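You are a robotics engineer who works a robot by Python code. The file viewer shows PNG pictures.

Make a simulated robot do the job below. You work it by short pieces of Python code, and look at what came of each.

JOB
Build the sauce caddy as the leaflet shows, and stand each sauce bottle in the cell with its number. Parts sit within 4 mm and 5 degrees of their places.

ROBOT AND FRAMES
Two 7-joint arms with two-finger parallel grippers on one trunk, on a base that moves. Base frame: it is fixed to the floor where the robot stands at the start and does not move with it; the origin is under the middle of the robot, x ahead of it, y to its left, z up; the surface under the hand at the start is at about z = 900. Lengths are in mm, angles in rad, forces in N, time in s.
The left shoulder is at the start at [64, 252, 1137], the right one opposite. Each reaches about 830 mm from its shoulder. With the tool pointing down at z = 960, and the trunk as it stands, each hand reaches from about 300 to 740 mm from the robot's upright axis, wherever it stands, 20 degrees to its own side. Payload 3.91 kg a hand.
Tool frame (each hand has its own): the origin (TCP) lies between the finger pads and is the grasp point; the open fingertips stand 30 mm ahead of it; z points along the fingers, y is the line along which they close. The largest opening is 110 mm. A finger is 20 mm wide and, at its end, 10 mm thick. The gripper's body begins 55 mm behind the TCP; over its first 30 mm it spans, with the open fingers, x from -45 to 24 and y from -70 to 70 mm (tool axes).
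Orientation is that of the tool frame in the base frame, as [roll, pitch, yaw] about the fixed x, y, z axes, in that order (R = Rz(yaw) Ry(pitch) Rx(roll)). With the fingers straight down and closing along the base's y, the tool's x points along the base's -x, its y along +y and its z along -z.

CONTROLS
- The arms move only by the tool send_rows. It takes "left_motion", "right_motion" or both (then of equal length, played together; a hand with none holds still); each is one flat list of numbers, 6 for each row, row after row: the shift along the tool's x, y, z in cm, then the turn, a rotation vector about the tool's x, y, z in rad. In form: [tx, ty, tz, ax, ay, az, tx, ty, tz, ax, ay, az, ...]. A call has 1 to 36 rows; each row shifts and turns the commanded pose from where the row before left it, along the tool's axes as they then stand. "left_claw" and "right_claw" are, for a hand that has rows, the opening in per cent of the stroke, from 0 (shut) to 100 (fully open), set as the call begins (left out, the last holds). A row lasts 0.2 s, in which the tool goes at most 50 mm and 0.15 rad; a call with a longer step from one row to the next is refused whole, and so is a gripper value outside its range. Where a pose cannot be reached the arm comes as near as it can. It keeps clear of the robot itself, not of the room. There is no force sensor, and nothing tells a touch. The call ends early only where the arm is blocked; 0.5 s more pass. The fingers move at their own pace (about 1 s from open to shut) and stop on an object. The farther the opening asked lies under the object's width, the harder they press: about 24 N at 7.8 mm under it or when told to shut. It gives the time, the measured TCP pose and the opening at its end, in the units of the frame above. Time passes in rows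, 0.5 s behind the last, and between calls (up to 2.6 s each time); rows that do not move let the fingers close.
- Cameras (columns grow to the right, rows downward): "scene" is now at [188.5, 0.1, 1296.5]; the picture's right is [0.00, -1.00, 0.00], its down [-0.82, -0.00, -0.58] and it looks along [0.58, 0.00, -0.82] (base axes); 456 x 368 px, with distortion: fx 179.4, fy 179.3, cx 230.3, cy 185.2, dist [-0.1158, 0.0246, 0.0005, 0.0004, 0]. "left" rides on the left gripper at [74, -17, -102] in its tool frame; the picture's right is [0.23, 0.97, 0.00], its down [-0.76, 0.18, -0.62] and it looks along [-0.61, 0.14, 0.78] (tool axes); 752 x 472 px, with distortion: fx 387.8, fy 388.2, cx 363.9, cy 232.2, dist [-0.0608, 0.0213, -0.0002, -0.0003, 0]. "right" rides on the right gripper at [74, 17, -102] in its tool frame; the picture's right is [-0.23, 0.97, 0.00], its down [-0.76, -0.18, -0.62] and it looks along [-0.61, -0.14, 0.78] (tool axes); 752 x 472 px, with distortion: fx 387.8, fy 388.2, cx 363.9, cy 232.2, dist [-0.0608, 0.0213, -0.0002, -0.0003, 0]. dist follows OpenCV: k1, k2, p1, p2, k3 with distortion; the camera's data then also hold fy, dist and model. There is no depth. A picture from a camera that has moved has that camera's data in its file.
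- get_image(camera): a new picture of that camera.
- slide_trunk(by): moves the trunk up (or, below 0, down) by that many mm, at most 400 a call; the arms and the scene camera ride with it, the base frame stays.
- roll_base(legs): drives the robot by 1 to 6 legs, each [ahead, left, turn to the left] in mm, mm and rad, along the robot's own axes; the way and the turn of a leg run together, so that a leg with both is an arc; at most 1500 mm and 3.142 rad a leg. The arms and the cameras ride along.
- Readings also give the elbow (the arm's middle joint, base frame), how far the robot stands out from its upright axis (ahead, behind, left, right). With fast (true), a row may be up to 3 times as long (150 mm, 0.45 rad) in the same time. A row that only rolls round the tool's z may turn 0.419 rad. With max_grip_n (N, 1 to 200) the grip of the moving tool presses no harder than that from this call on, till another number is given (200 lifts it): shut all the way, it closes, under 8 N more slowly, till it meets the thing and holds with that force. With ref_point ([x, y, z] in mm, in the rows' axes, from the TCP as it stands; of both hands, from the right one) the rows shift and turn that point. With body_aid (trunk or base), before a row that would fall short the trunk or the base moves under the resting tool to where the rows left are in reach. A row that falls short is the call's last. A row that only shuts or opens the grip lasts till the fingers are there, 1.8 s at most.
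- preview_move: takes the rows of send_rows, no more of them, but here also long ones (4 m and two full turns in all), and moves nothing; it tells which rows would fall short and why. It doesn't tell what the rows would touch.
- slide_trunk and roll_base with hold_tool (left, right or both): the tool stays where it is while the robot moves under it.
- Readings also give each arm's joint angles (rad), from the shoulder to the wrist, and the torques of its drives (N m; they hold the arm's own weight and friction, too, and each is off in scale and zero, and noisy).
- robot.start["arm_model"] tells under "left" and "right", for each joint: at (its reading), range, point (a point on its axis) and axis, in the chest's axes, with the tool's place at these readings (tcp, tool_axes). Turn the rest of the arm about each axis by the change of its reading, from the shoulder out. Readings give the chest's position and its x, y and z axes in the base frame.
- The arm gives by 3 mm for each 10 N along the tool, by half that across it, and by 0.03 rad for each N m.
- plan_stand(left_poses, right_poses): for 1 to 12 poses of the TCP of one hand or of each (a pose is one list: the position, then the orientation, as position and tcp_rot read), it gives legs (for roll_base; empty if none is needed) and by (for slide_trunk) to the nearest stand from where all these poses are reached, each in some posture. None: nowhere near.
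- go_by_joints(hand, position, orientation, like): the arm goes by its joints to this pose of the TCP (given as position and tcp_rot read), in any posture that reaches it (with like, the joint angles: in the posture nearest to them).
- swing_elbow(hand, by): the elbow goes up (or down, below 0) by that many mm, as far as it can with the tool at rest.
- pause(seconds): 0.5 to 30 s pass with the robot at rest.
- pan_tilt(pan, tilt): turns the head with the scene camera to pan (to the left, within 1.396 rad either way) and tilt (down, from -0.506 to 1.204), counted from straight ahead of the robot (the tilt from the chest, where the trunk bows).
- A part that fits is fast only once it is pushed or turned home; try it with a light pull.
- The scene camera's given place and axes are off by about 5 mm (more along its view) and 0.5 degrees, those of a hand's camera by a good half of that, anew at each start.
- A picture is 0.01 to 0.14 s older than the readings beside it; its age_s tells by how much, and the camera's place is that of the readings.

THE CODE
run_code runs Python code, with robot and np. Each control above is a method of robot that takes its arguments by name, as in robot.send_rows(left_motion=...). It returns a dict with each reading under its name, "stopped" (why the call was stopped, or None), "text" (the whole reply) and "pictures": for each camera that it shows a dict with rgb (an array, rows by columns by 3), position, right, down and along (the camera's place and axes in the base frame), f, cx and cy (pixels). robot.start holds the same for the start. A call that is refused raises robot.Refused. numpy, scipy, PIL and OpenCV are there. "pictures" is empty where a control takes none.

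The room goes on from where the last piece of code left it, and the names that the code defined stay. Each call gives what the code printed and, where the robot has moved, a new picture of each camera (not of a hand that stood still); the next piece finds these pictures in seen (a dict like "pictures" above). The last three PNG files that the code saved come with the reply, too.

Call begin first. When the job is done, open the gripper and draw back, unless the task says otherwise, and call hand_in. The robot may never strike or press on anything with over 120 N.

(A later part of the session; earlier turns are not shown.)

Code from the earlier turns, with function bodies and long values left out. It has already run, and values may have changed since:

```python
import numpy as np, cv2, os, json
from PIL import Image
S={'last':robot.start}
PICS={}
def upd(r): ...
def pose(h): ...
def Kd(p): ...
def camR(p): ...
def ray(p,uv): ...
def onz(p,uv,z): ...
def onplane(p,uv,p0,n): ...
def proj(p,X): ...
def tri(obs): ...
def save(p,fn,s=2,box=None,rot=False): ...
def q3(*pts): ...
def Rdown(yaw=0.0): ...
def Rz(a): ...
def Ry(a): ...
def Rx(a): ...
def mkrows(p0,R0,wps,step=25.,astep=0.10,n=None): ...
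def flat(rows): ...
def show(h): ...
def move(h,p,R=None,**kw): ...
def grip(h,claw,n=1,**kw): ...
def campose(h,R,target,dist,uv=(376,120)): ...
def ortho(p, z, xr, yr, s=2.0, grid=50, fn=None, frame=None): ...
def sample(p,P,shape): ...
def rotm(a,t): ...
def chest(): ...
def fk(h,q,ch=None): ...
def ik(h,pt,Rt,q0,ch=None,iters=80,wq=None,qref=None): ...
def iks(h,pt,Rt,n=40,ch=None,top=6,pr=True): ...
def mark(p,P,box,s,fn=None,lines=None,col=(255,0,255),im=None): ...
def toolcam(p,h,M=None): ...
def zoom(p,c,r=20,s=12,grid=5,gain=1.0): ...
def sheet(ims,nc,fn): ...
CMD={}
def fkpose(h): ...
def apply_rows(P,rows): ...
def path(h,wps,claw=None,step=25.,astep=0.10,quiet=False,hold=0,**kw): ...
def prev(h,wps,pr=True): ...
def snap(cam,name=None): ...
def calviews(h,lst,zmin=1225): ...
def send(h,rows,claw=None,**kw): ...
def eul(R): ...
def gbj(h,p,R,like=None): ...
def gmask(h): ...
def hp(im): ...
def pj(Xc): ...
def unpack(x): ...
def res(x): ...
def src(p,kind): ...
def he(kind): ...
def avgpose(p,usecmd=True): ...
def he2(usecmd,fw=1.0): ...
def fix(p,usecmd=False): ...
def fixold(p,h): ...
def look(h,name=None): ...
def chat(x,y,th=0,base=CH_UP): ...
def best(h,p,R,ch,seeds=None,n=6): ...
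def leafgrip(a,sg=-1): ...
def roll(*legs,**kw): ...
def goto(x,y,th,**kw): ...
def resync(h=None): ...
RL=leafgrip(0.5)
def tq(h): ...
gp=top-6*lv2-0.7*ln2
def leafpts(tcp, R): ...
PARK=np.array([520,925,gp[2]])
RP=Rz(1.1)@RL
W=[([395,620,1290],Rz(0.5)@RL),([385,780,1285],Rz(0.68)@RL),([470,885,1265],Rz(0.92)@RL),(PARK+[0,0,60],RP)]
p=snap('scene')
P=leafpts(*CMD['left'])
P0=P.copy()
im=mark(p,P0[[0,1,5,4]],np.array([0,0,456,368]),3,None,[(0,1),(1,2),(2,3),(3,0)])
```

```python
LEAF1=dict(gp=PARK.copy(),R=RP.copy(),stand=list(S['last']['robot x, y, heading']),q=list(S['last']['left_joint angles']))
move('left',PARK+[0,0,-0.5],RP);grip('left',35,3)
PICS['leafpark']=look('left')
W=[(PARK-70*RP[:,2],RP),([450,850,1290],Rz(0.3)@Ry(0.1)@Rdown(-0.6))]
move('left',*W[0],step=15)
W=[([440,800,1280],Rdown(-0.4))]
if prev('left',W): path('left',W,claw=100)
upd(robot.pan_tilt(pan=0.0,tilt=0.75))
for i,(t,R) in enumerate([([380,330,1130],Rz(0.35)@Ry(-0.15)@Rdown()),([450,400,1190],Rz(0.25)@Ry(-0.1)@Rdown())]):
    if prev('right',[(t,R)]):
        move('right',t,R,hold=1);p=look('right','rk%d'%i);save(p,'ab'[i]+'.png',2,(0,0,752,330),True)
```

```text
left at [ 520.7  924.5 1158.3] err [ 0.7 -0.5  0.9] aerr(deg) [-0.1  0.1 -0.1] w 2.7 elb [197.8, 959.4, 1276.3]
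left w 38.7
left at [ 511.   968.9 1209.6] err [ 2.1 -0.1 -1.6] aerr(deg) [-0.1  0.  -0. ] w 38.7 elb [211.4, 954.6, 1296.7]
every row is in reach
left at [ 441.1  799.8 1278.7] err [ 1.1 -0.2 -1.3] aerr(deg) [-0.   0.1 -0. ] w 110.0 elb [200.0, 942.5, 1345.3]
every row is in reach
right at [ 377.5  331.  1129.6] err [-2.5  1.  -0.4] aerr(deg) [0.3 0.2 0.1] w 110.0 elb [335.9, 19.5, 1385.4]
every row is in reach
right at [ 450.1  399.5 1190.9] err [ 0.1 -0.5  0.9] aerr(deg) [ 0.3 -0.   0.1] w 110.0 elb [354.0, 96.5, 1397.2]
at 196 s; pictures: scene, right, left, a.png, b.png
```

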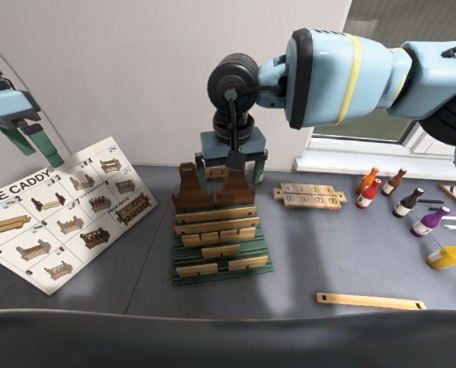

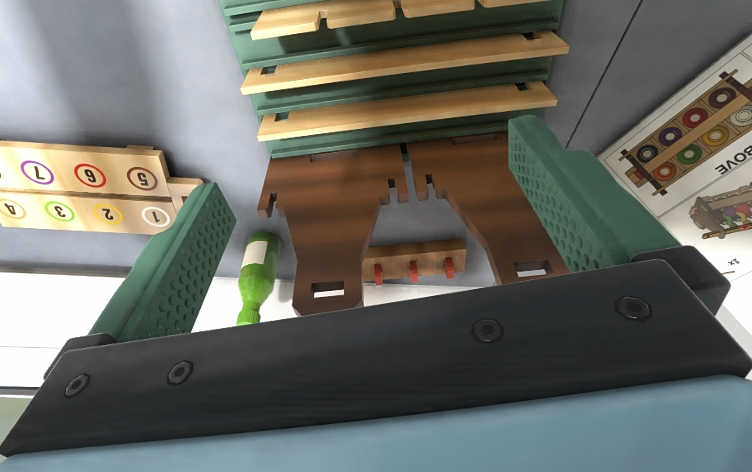

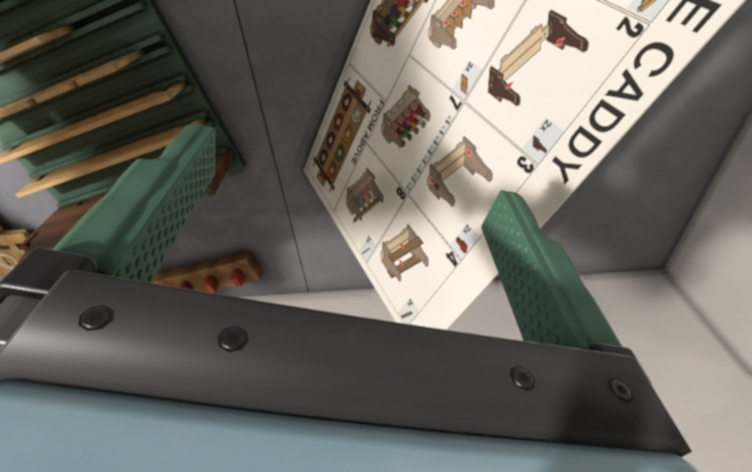

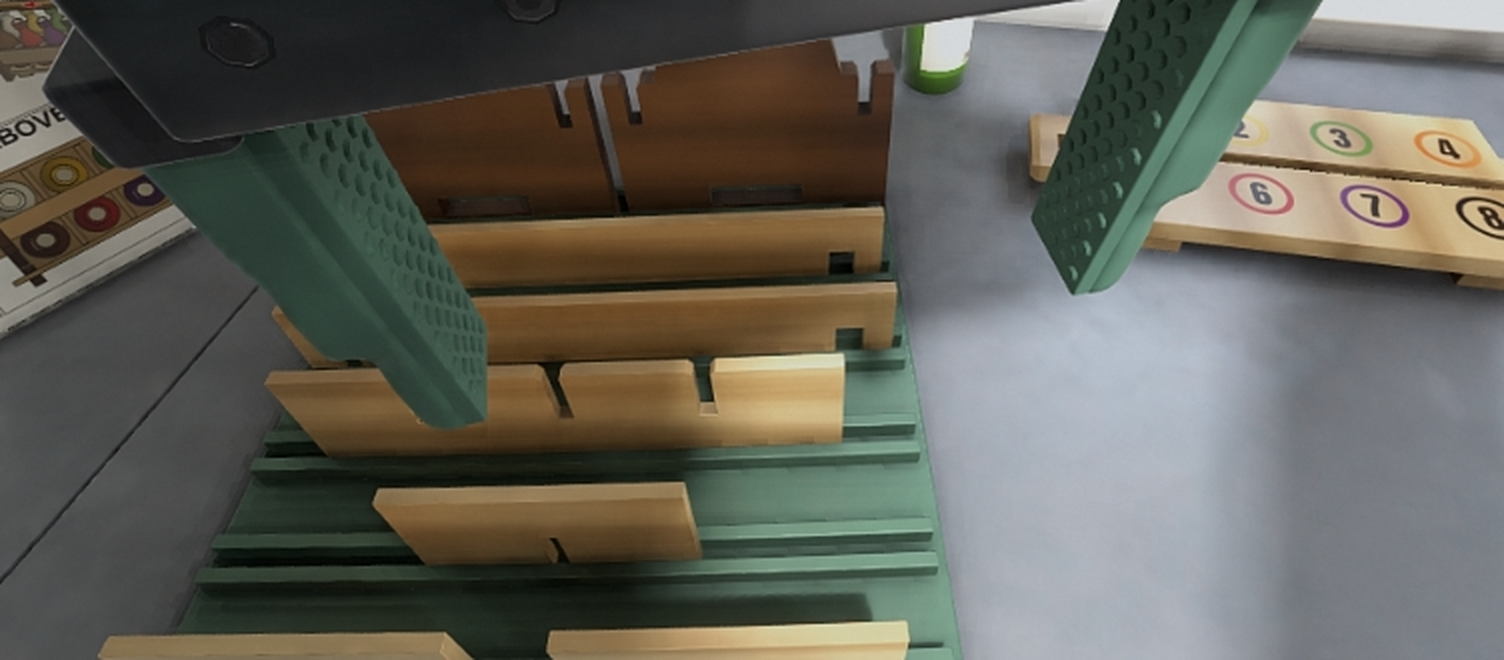

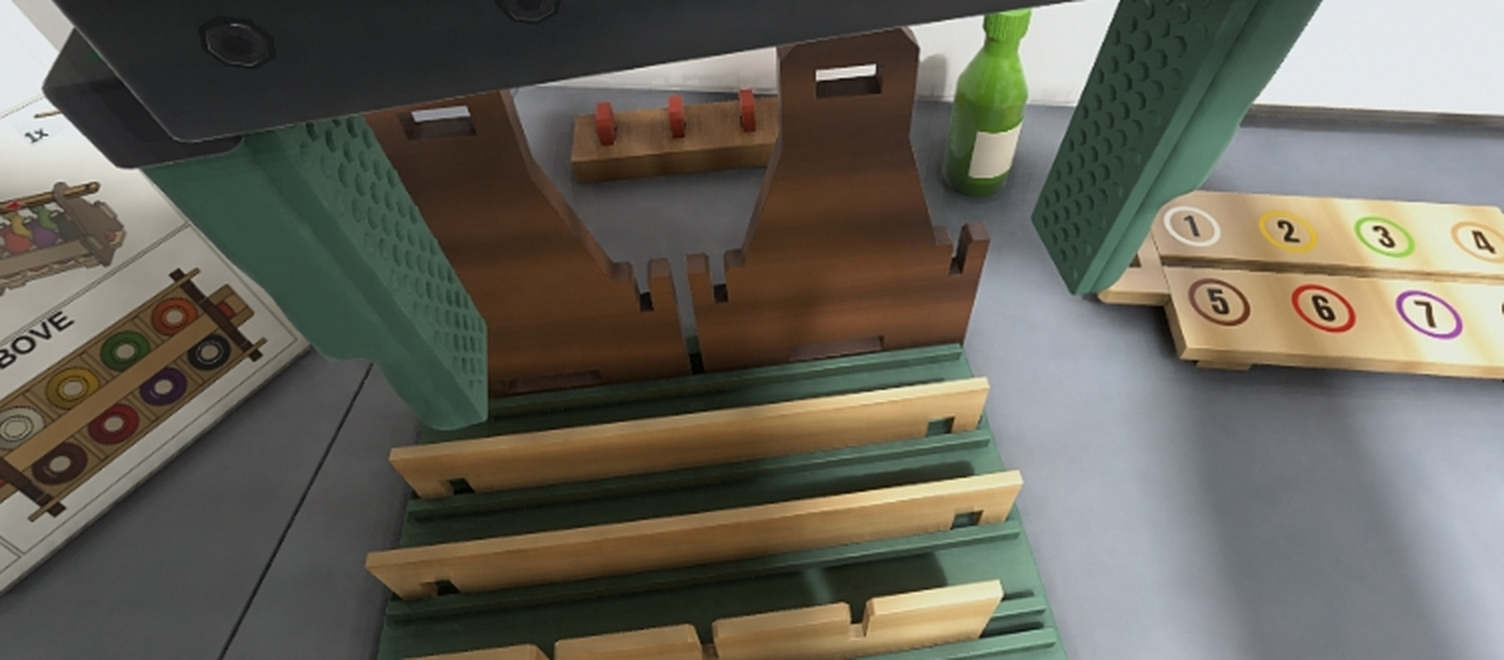

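```python
def view(h,target,yaw,pit,dist,name=None,uv=(376,120),rol=0,via=None,go=True):
    R=Rz(yaw)@Ry(-pit)@Rx(rol)@Rdown();t=campose(h,R,target,dist,uv)
    W=(via or [])+[(t,R)]
    print('tcp',t.round(),'tip',(t+30*R[:,2]).round())
    if not go: return prev(h,W)
    if not prev(h,W,False): prev(h,W);return None
    path(h,W,hold=2,quiet=True);return look(h,name)
view('right',[610,380,1010],0.2,0.7,290,go=False)
view('right',[480,430,940],1.3,0.3,330,go=False)
view('right',[400,430,940],0.3,0.0,330,go=False)
view('right',[610,380,1010],1.0,0.5,290,go=False)
```

```text
tcp [ 476.  351. 1114.] tip [ 495.  354. 1091.]
every row is in reach
tcp [ 450.  323. 1120.] tip [ 453.  331. 1091.]
right hand would fall short: row 8 (row 8: joint 7 at its end (1 is at the shoulder); short by 5.0 mm and 0.052 rad; another posture of the arm reaches the last pose; with body_aid the robot looks for a place from which the rows are in reach)
tcp [ 349.  414. 1145.] tip [ 349.  414. 1115.]
every row is in reach
tcp [ 551.  283. 1139.] tip [ 558.  295. 1113.]
right hand would fall short: row 6 (row 6: joint 7 at its end (1 is at the shoulder); short by 8.0 mm and 0.035 rad; another posture of the arm reaches the last pose; with body_aid the robot looks for a place from which the rows are in reach)
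at 196 s; pictures: scene
```

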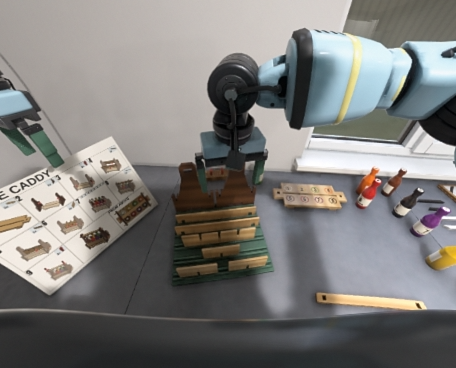

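```python
pw=np.array([430,130,1230.]);move('right',pw,Rdown(0.3));show('right')
q=np.array(S['last']['right_joint angles']);q[4]+=np.pi;q[5]*=-1;q[6]+=np.pi
q,e=ik('right',pw,Rdown(0.3),q);print(q,e)
gbj('right',pw,Rdown(0.3),q)
```

```text
right at [ 428.3  129.8 1229.3] err [-1.7 -0.2 -0.7] aerr(deg) [ 0.1 -0.1  0.1] w 110.0 elb [237.2, -104.9, 1366.7]
right [428.3, 129.8, 1229.3] [3.141, 0.002, -2.84] w 110.0 elbow [237.2, -104.9, 1366.7] q [2.269, 0.967, -1.77, 1.96, -1.175, 1.7, -2.459] t 198.4
[ 2.26957418  0.96371679 -1.76997211  1.95159742  1.96788983 -1.70406488
  0.67856346] 5.349139491167691e-05
right [429.6, 129.1, 1230.3] [-3.139, 0.003, -2.84] w 110.0 elbow [246.8, -105.2, 1357.0] q [2.231, 0.97, -1.7, 1.96, 1.951, -1.735, 0.696] t 204.1
at 204 s; pictures: scene, right
```

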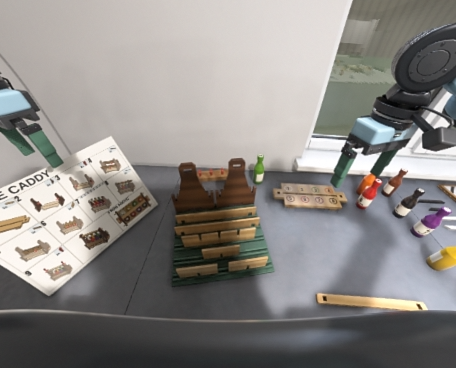

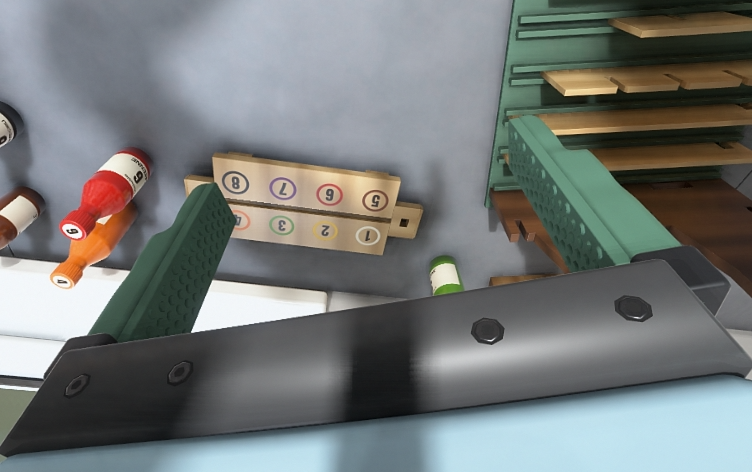

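```python
p=view('right',[470,420,940],1.6,0.45,330,'rk2');save(p,'a.png',2,(0,0,752,330),True)
p=view('right',[400,430,940],0.3,0.0,330,'rk3');save(p,'b.png',2,(0,0,752,330),True)
p=view('right',[610,385,1000],0.25,0.8,290,'rk4');save(p,'c.png',2,(0,0,752,330),True)
```

```text
tcp [ 474.  283. 1101.] tip [ 474.  296. 1074.]
tcp [ 349.  414. 1145.] tip [ 349.  414. 1115.]
tcp [ 469.  347. 1090.] tip [ 489.  352. 1069.]
at 213 s; pictures: scene, right, a.png, b.png, c.png
```

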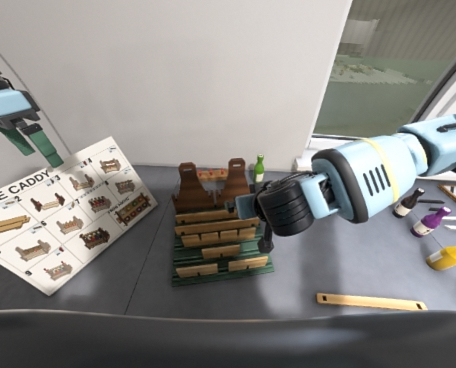

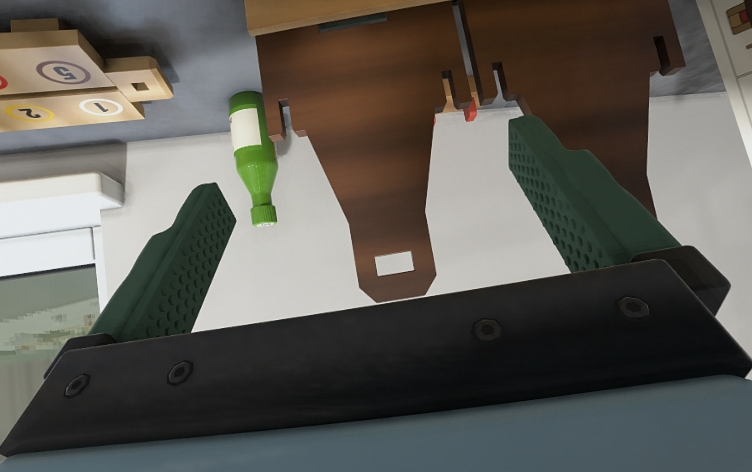

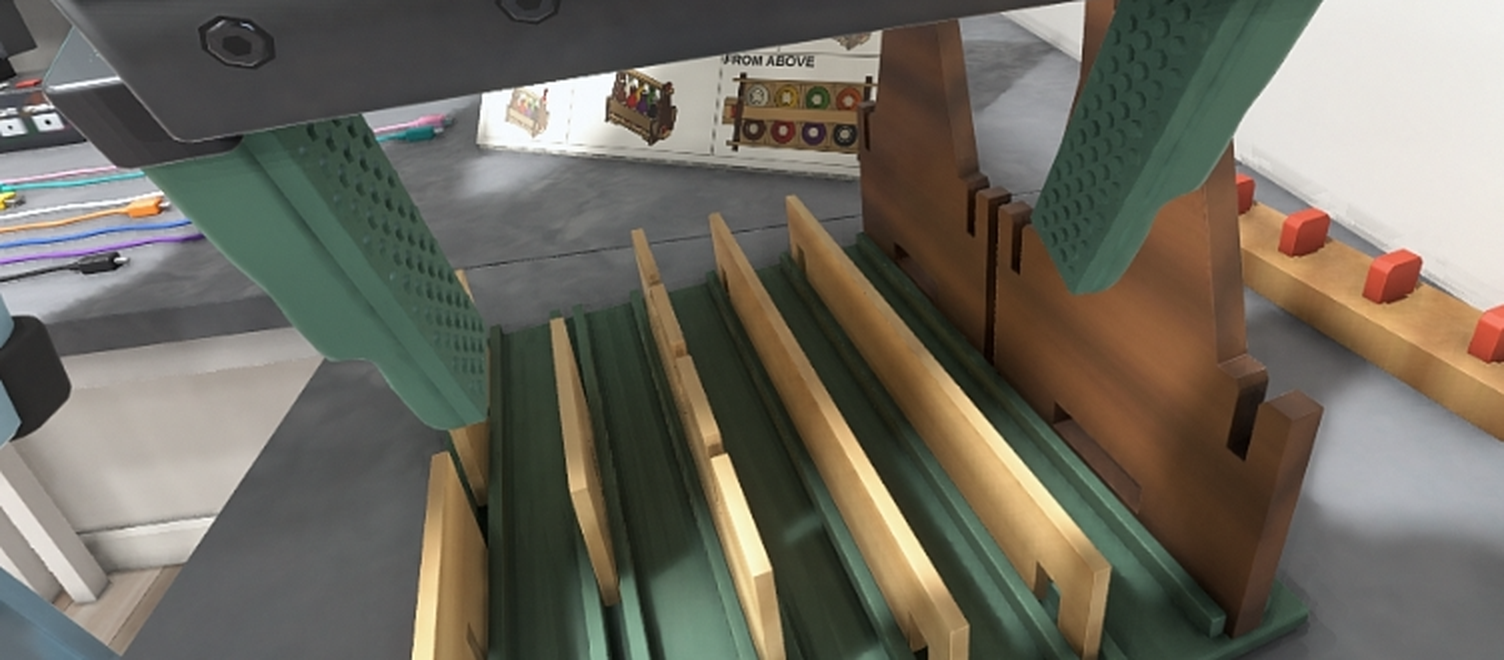

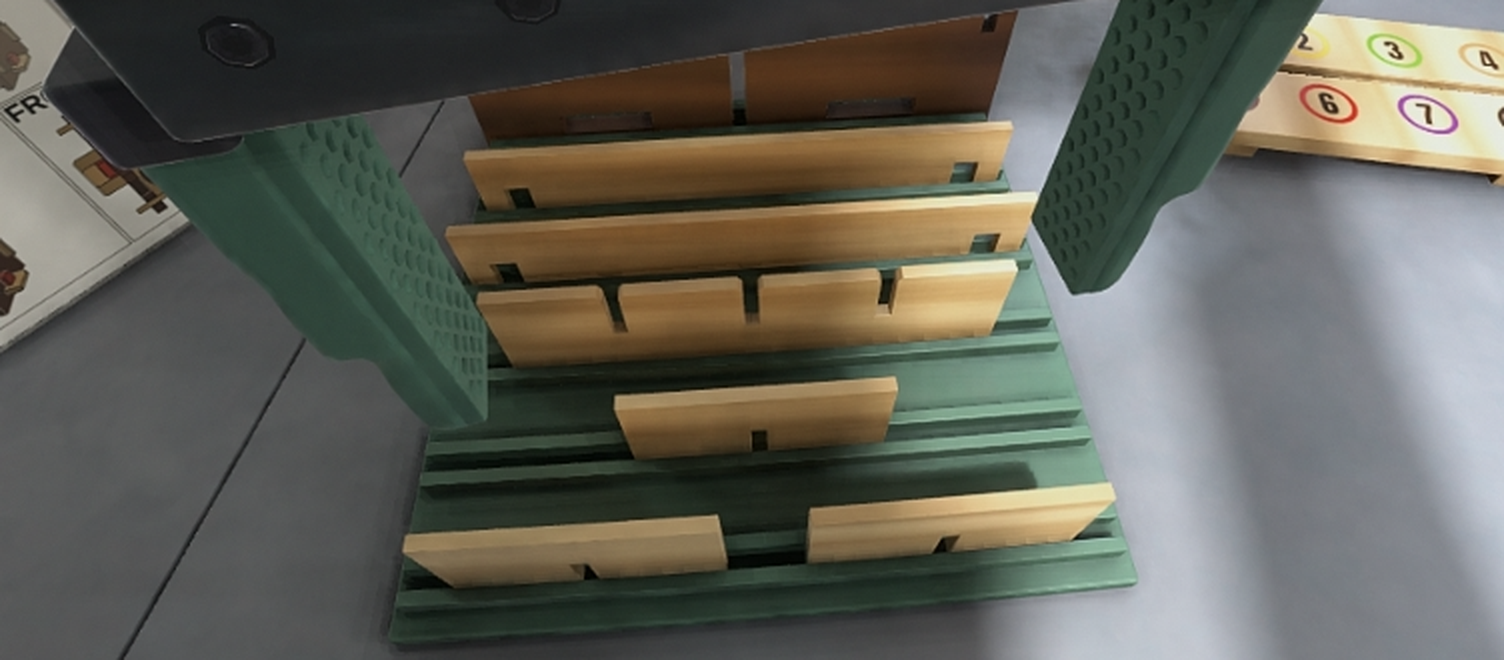

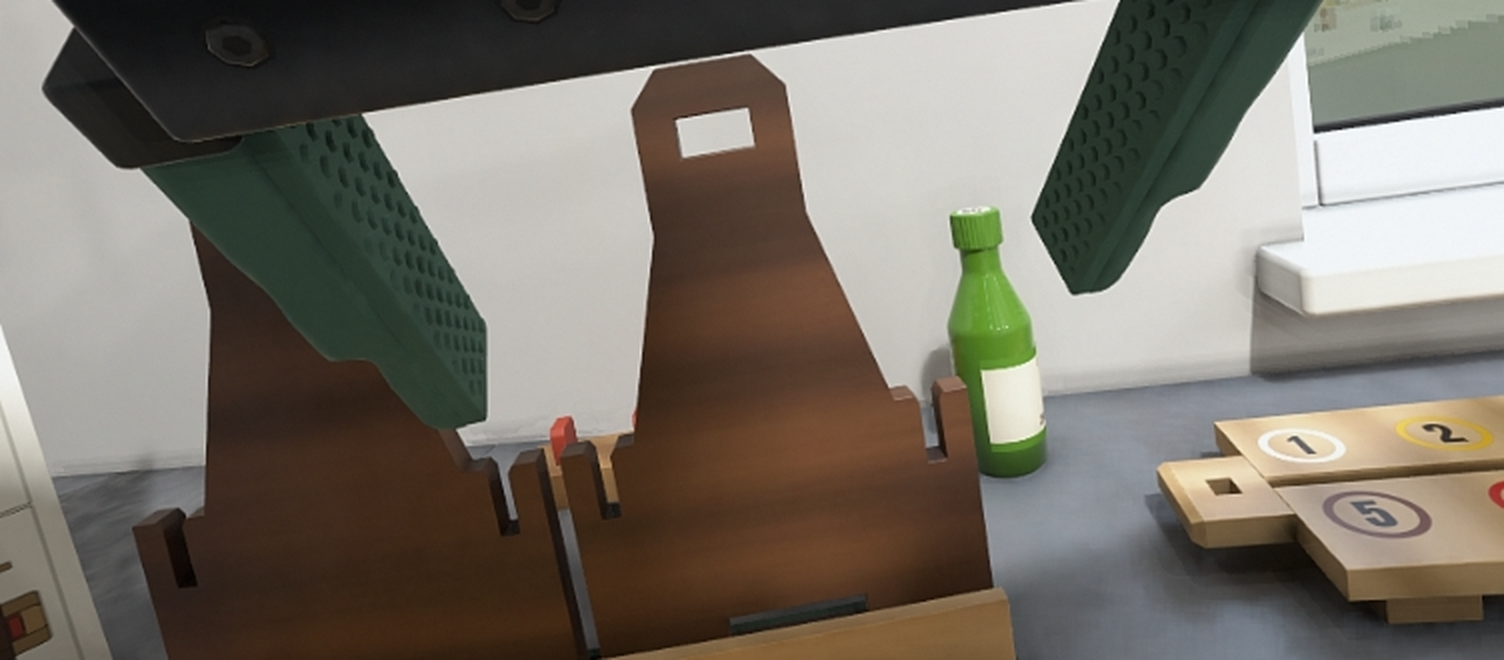

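```python
def d2(u,v): return np.array([752-(u+0.5)/2-0.5,330-(v+0.5)/2-0.5])
def T(*a):
    X,e=tri([(PICS[a[i]],d2(*a[i+1])) for i in range(0,len(a),2)]);print(X.round(1),e);return X
print('E1 outer top');T('rk4',(967,390),'rk1',(989,238),'rk2',(1284,420),'rk0',(894,72))
print('E1 slot bottom outer');T('rk4',(947,459),'rk1',(961,274),'rk2',(1244,461),'rk0',(871,113))
print('E1 left slot bottom');T('rk4',(603,519),'rk1',(714,303),'rk2',(1011,270),'rk0',(631,126))
print('E1 hole');T('rk4',(755,146),'rk1',(877,92))
print('E1 mortise top right');T('rk4',(866,595),'rk1',(884,337),'rk2',(1141,487),'rk0',(802,185),'rk3',(916,97))
print('E1 mortise top left');T('rk4',(729,617),'rk1',(789,349),'rk2',(1057,404),'rk0',(709,188),'rk3',(827,103))
print('rail2 front top right');T('rk1',(990,388),'rk2',(1094,572),'rk0',(885,213),'rk3',(1013,128))
print('rail2 front top left');T('rk1',(390,459),'rk2',(786,197),'rk3',(465,158))
print('rail1 front top right');T('rk1',(1023,482),'rk2',(952,631),'rk0',(897,288),'rk3',(1037,199))
print('rail1 front top left');T('rk1',(367,566),'rk2',(709,215),'rk3',(446,235))
print('long front top right');T('rk1',(1003,594),'rk2',(755,575),'rk0',(845,364),'rk3',(1018,270))
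print('long front top left');T('rk2',(632,231),'rk0',(265,381),'rk3',(477,302))
print('cross mid front top right');T('rk2',(570,491),'rk0',(687,494),'rk3',(897,387))
print('cross mid front top left');T('rk2',(552,320),'rk0',(374,501),'rk3',(614,406))
print('cross R front top left');T('rk2',(432,455),'rk0',(548,646),'rk3',(807,521))
print('cross R front top right');T('rk0',(908,636),'rk3',(1115,498))
print('cross L front top');T('rk0',(453,646),'rk3',(719,528));T('rk0',(98,651),'rk3',(403,548))
```

```text
E1 outer top
[ 608.6  308.4 1002. ] [[1.1, 1.6], [-0.2, -0.9], [-1.8, -0.2], [0.2, -0.9]]
E1 slot bottom outer
[608.  318.4 977.2] [[0.6, 0.9], [-0.1, 0.2], [-0.1, -0.4], [0.1, -0.7]]
E1 left slot bottom
[590.8 440.3 976.2] [[-0.2, -0.4], [-0.3, -0.0], [-0.1, 0.3], [0.4, 0.0]]
E1 hole
[ 601.8  367.4 1096.7] [[0.9, -0.5], [-0.9, 0.3]]
E1 mortise top right
[601.8 353.7 931.3] [[-0.1, 0.2], [-0.4, 0.4], [0.9, -1.0], [-0.1, -0.2], [0.6, 0.6]]
E1 mortise top left
[595.5 404.2 930.3] [[0.8, -1.8], [-0.7, 0.9], [0.8, 0.0], [-0.4, -0.7], [0.2, 1.3]]
rail2 front top right
[555.5 309.2 957.8] [[-0.4, 0.5], [0.6, -0.4], [0.2, -1.1], [0.2, 1.0]]
rail2 front top left
[516.8 584.5 956.6] [[-0.8, -0.1], [0.2, -0.2], [0.8, 0.5]]
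rail1 front top right
[509.9 302.8 957.4] [[0.1, 0.5], [0.4, -0.1], [0.1, -1.3], [-0.2, 1.0]]
rail1 front top left
[469.8 577.6 956.7] [[-0.4, -0.1], [0.2, -0.3], [0.5, 0.6]]
long front top right
[459.2 322.3 972.2] [[-0.4, -0.1], [0.8, -0.9], [0.0, -0.8], [0.8, 1.5]]
long front top left
[427.4 544.4 972.4] [[0.3, 0.1], [-1.0, -1.0], [0.7, 1.0]]
cross mid front top right
[404.5 372.6 968. ] [[-0.2, -0.2], [0.9, -0.9], [-0.6, 0.7]]
cross mid front top left
[389.5 480.1 967.2] [[0.2, -0.1], [-0.4, -0.7], [0.4, 0.8]]
cross R front top left
[352.6 404.4 967.4] [[-0.8, 0.4], [0.9, -1.6], [-0.8, 0.5]]
cross R front top right
[367.2 297.8 969.4] [[-0.1, -2.0], [0.2, 1.6]]
cross L front top
[350.  435.5 961.9] [[0.3, -1.6], [-0.0, 1.3]]
[331.8 539.7 972.4] [[0.6, -1.3], [-0.2, 1.1]]
at 213 s; pictures: none, as the robot has not moved
```

```python
def pview(p,o,eu,ev,ur,vr,s=4,grid=10,fn=None,gain=1.0,lab=2,polys=None):
    # picture: right = eu, up = ev
    us=ur[0]+(np.arange(int((ur[1]-ur[0])*s))+0.5)/s;vs=vr[1]-(np.arange(int((vr[1]-vr[0])*s))+0.5)/s
    U,V=np.meshgrid(us,vs);P=(np.array(o,float)+U[...,None]*np.array(eu,float)+V[...,None]*np.array(ev,float)).reshape(-1,3)
    im=sample(p,P,U.shape)
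    if gain!=1: im=(255*(im/255.)**(1/gain)).astype(np.uint8)
    if grid:
        gu=np.arange(np.ceil(ur[0]/grid),np.floor(ur[1]/grid)+1);gv=np.arange(np.ceil(vr[0]/grid),np.floor(vr[1]/grid)+1)
        for a in gu:
            for b in gv:
                x=int((a*grid-ur[0])*s);y=int((vr[1]-b*grid)*s)
                cv2.line(im,(x-2,y),(x+2,y),(0,255,255),1);cv2.line(im,(x,y-2),(x,y+2),(0,255,255),1)
        for a in gu:
            if a%lab==0: cv2.putText(im,'%g'%(a*grid),(int((a*grid-ur[0])*s)-10,12),0,0.42,(255,255,0),1)
        for b in gv:
            if b%lab==0: cv2.putText(im,'%g'%(b*grid),(2,int((vr[1]-b*grid)*s)+4),0,0.42,(255,255,0),1)
    for pl in polys or []:
        a=np.array(pl,float);px=np.c_[(a[:,0]-ur[0])*s-0.5,(vr[1]-a[:,1])*s-0.5]
        cv2.polylines(im,[(px*16).astype(np.int32)],True,(255,0,255),1,cv2.LINE_AA,4)
    if fn: Image.fromarray(im).save(fn)
    return im
ya=np.radians(8.0);e1=np.array([np.cos(ya),np.sin(ya),0]);e2=np.array([-np.sin(ya),np.cos(ya),0]);ez=np.array([0,0,1.])
oE=np.array([599.0,379.2,900])
sheet([pview(PICS[k],oE,-e2,ez,(-85,85),(0,240),4.5,gain=1.5) for k in ('rk4','rk1')],2,'a.png')
oR=np.array([536.1,446.9,900])
sheet([pview(PICS[k],oR,-e2,ez,(-150,150),(-5,80),5,gain=1.2) for k in ('rk3','rk1')],1,'b.png')
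oL=np.array([443.3,433.3,900]);oC=np.array([397,426.3,900])
sheet([pview(PICS[k],o,-e2,ez,(-130,130),(-5,80),5.5,gain=1.2) for k,o in (('rk0',oL),('rk3',oC))],1,'c.png')
```

```text
at 213 s; pictures: a.png, b.png, c.png
```

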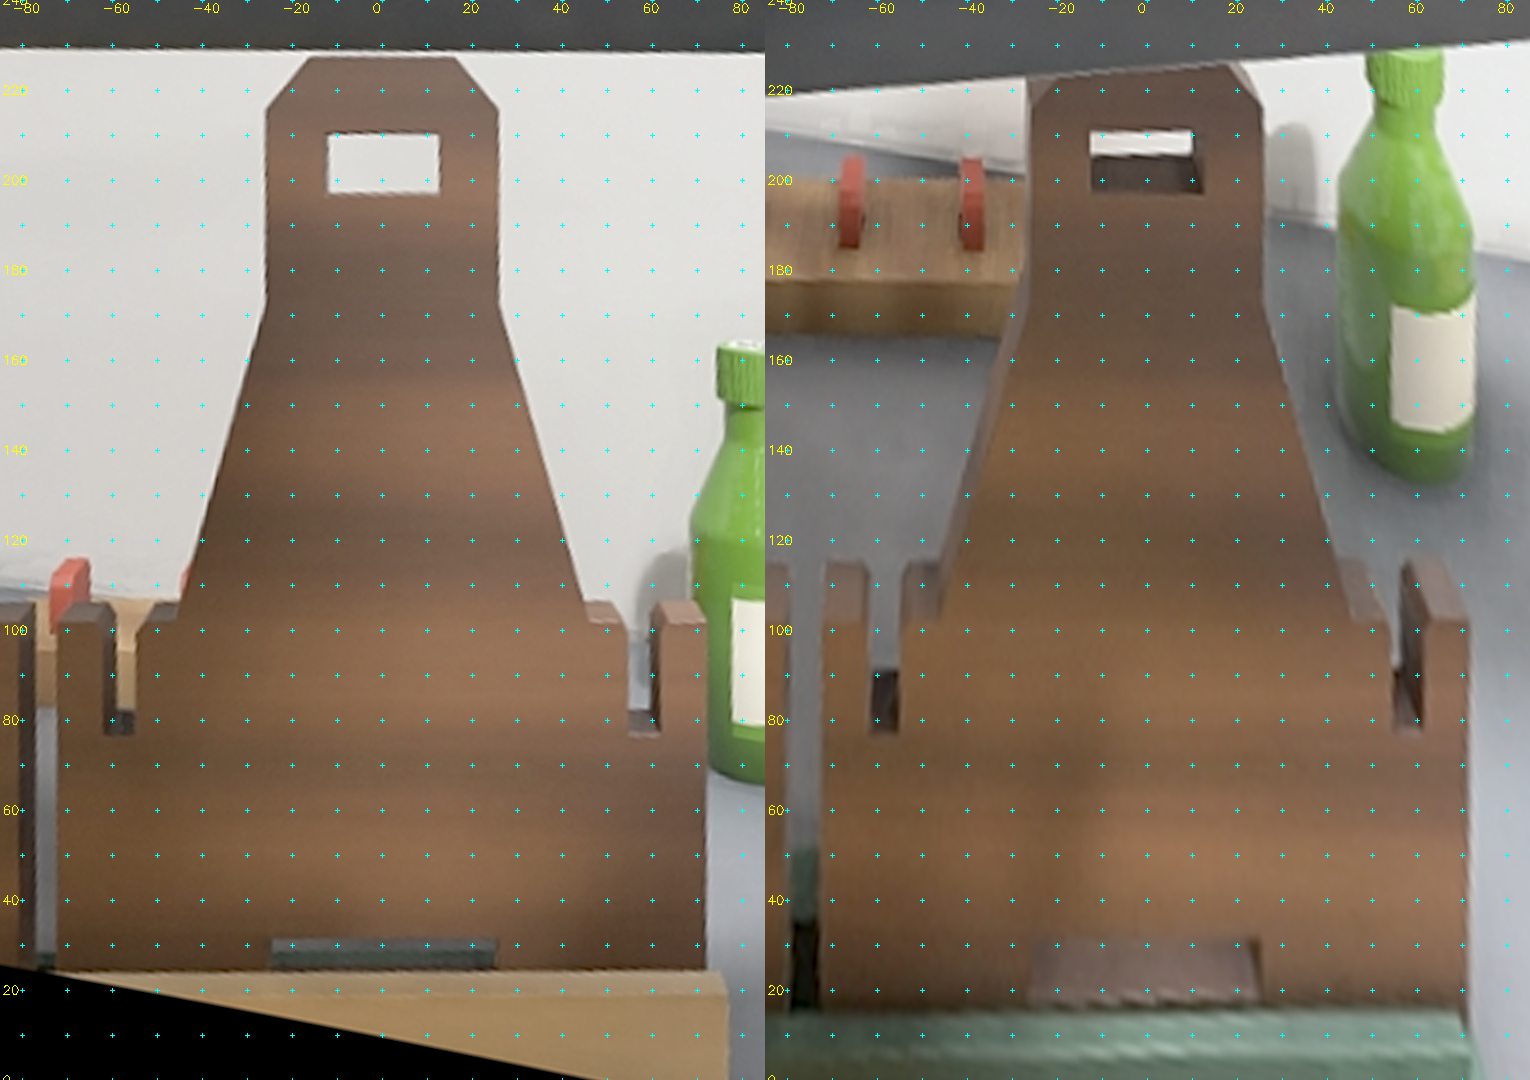

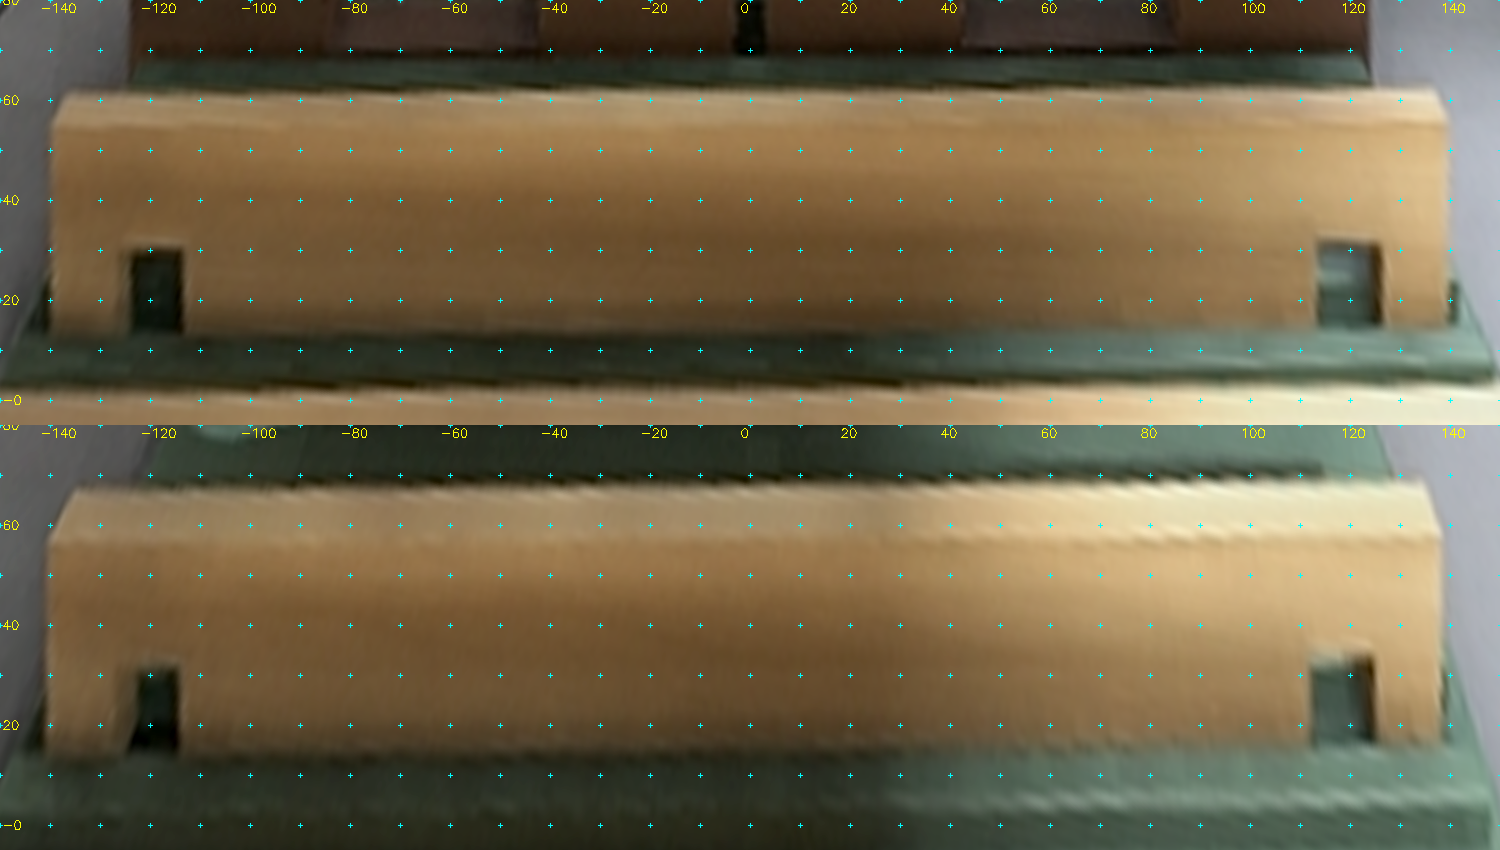

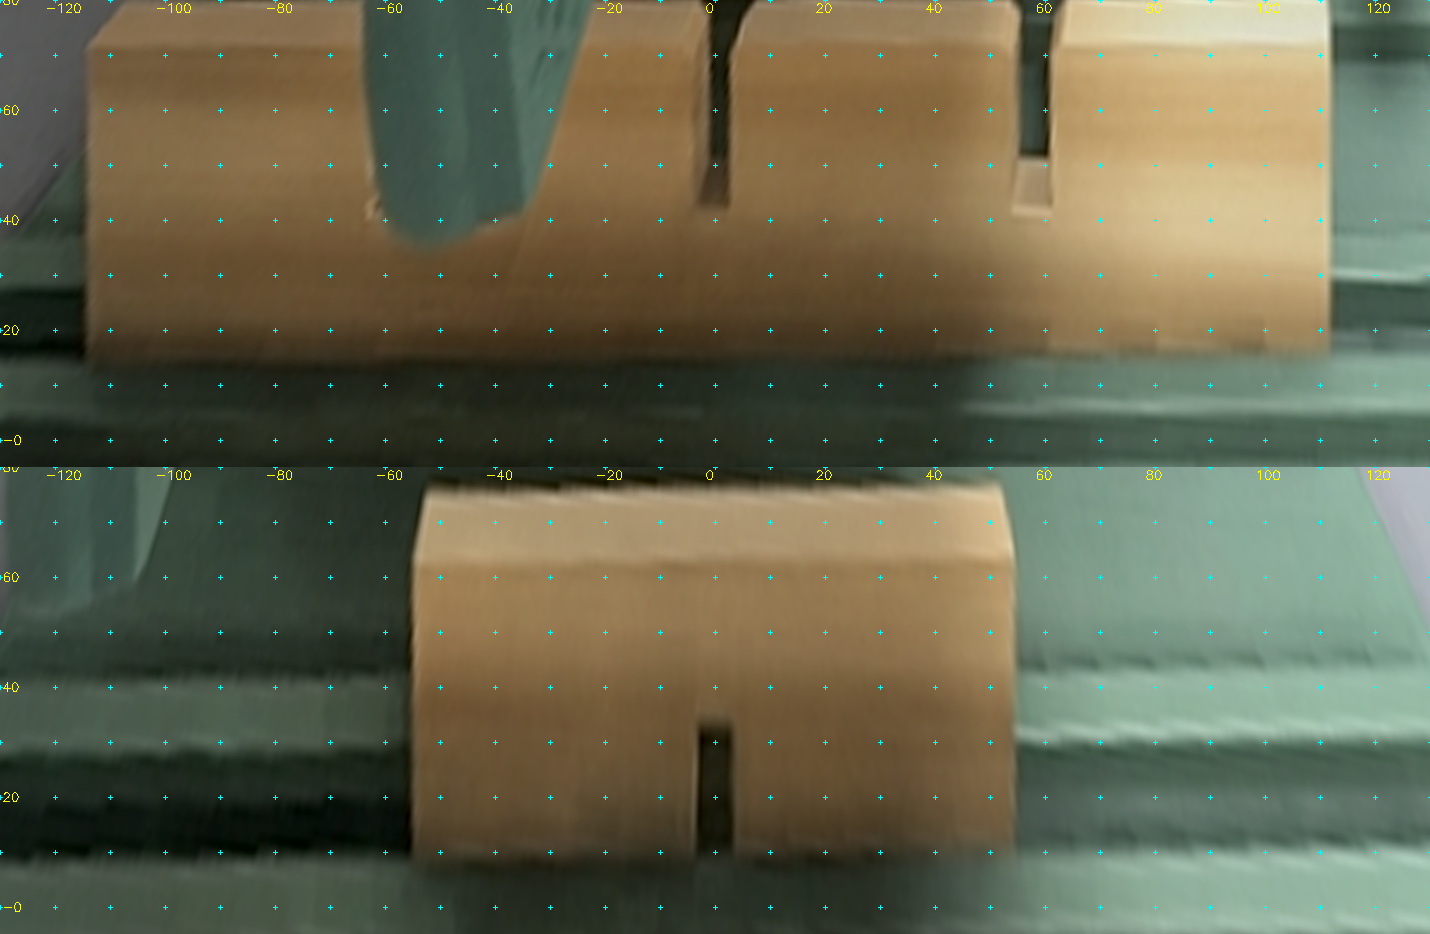

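```python
path('right',[([420,300,1200],Rz(0.25)@Ry(-0.3)@Rdown()),([430,150,1230],Rdown(0.3))])
move('left',[450,660,1270],Rdown(-0.2))
goto(40,150,0)
R=Rz(1.9)@Ry(-0.45)@Rdown()
for t in ([250,-230,1150],[280,-200,1150]):
    if prev('right',[([330,-220,1200],Rdown(1.0)),(t,R)]):
        path('right',[([330,-220,1200],Rdown(1.0)),(t,R)],hold=1);break
p=look('right','belly');save(p,'a.png',2,None,True)
pview(p,[0,150,0],[1,0,0],[0,0,1],(-300,400),(500,1300),1.3,50,'b.png');
```

```text
right at [ 432.1  149.9 1232.4] err [ 2.1 -0.1  2.4] aerr(deg) [-0.  -0.1 -0.1] w 110.0 elb [241.5, -93.8, 1385.9]
left at [ 449.4  658.1 1268.3] err [-0.6 -1.9 -1.7] aerr(deg) [-0.2 -0.   0.1] w 110.0 elb [260.9, 890.4, 1377.8]
robot [39.1, 145.6, -0.002] chest [27.3, 146.3, 1260.8]
every row is in reach
right at [ 249.8 -231.6 1148.5] err [-0.2 -1.6 -1.5] aerr(deg) [0.1 0.1 0.1] w 110.0 elb [13.8, -437.9, 1222.7]
at 226 s; pictures: scene, right, left, a.png, b.png
```

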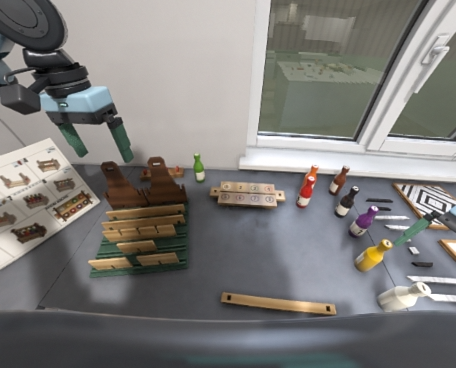

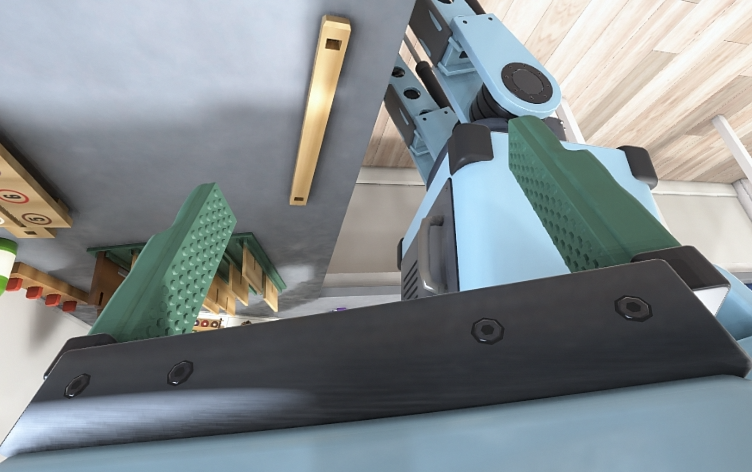

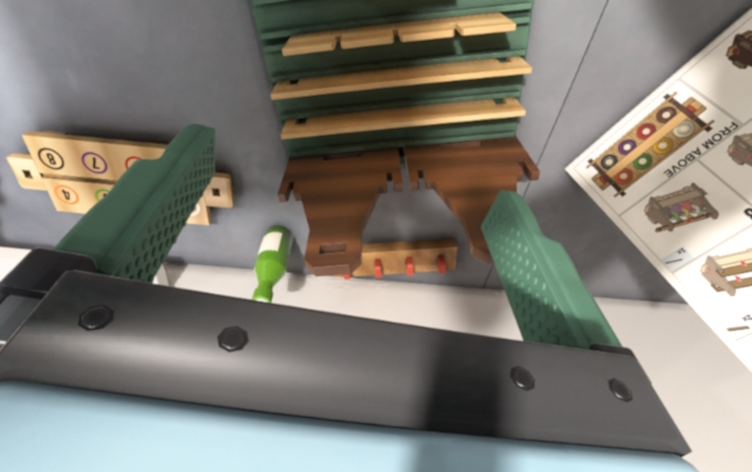

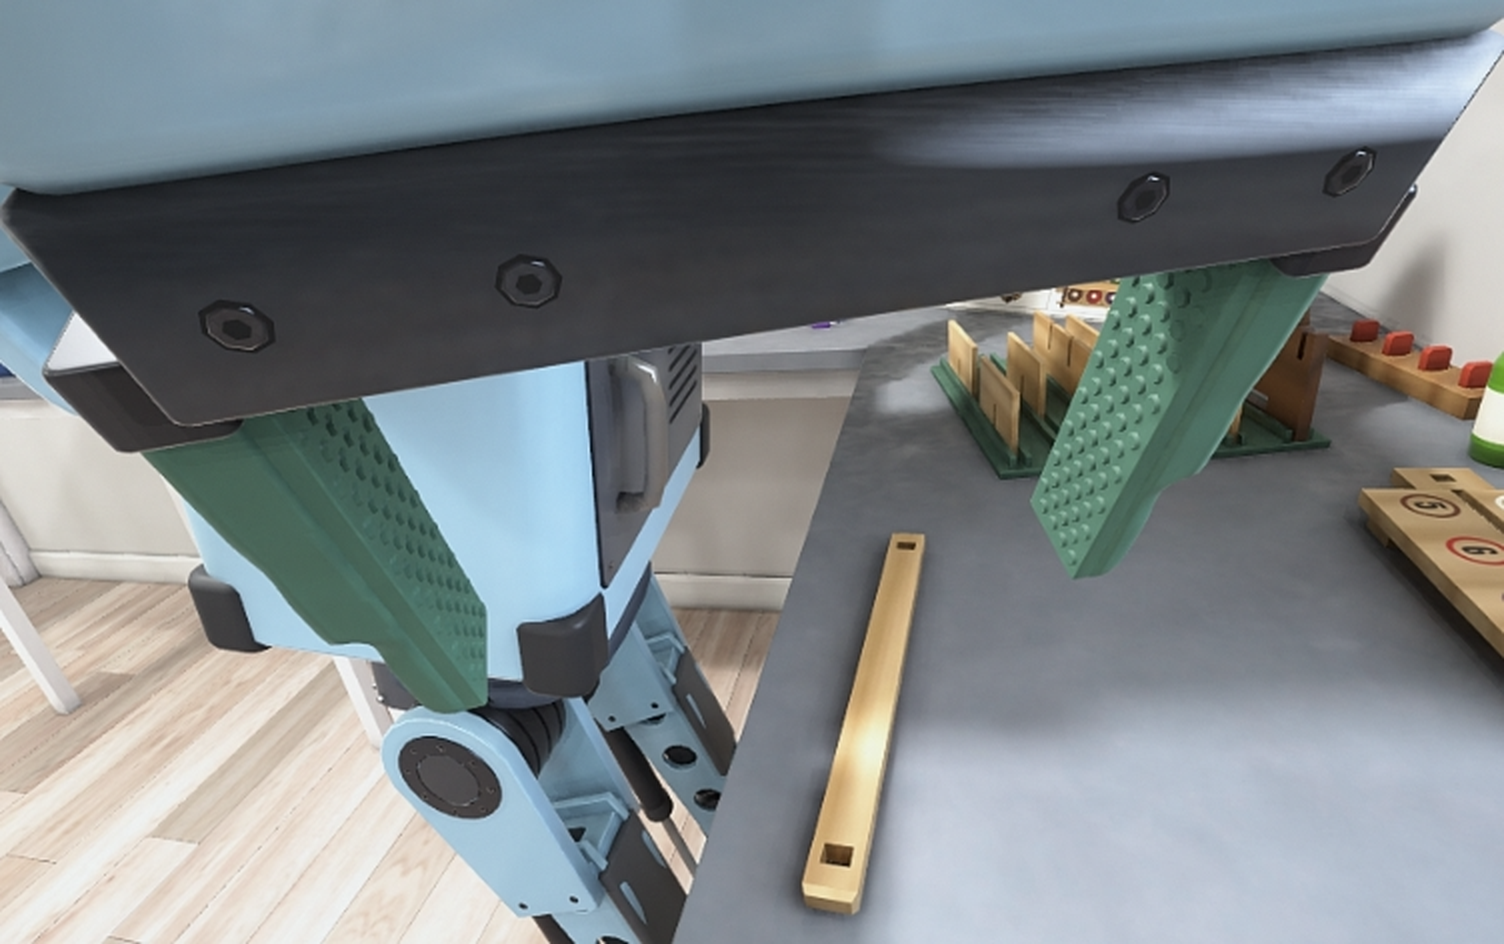

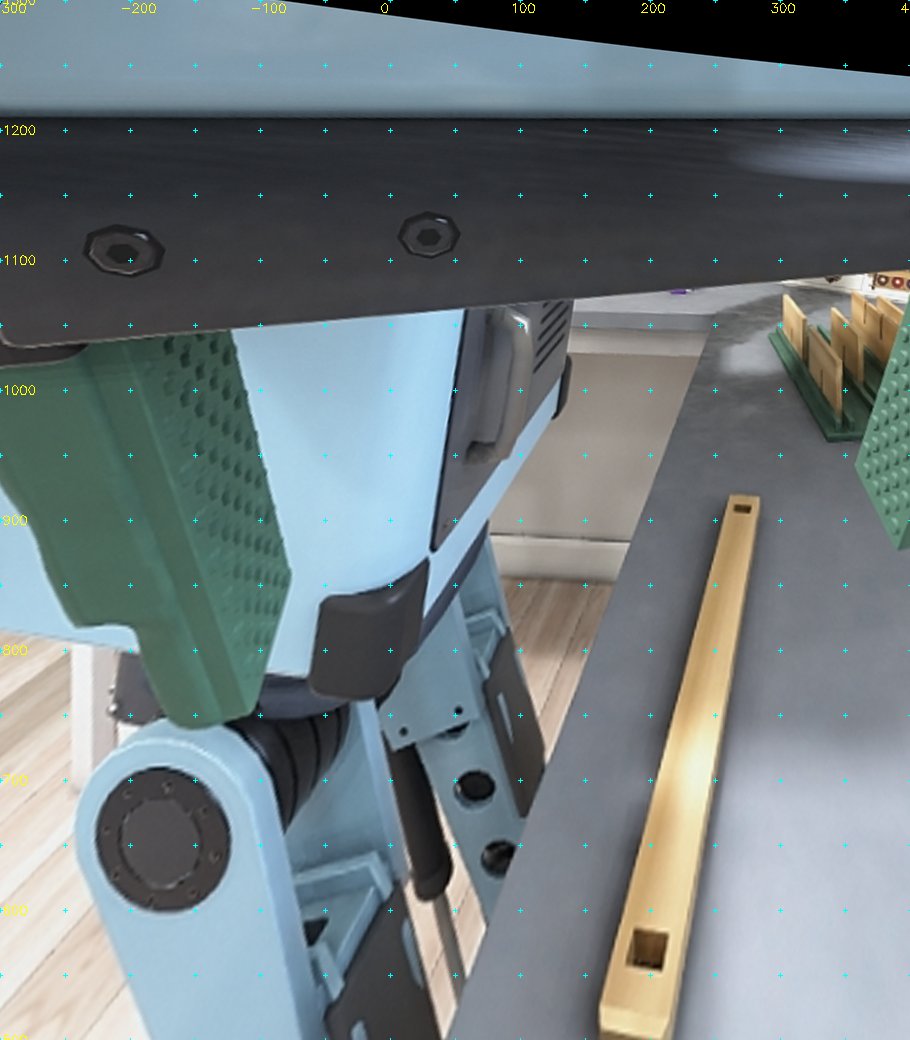

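```python
PICS['hd0']=PICS['belly']
path('right',[([330,-180,1220],Rdown(1.0)),([420,-50,1220],Rdown(0.2))])
move('left',[450,480,1270],Rdown(-0.2))
goto(60,150,0)
p=view('right',[650,70,925],0.2,0.15,300,'ba0');save(p,'a.png',2,(0,0,752,330),True)
p=view('right',[640,-20,920],0.1,0.6,230,'ba1');save(p,'b.png',2,(0,0,752,330),True)
view('left',[790,460,940],-0.3,0.3,330,go=False)
```

```text
right at [ 419.2  -52.3 1218.1] err [-0.8 -2.3 -1.9] aerr(deg) [-0.1 -0.   0.1] w 110.0 elb [262.4, -320.1, 1404.2]
left at [ 449.9  478.9 1267.4] err [-0.1 -1.1 -2.6] aerr(deg) [ 0.1  0.1 -0.1] w 110.0 elb [223.7, 662.4, 1358.9]
robot [58.5, 147.2, -0.001] chest [48.7, 150.6, 1257.6]
tcp [ 584.   55. 1094.] tip [ 589.   56. 1064.]
tcp [ 565.  -33. 1004.] tip [582. -31. 980.]
tcp [ 686.  468. 1121.] tip [ 695.  466. 1092.]
every row is in reach
at 237 s; pictures: scene, right, left, a.png, b.png
```

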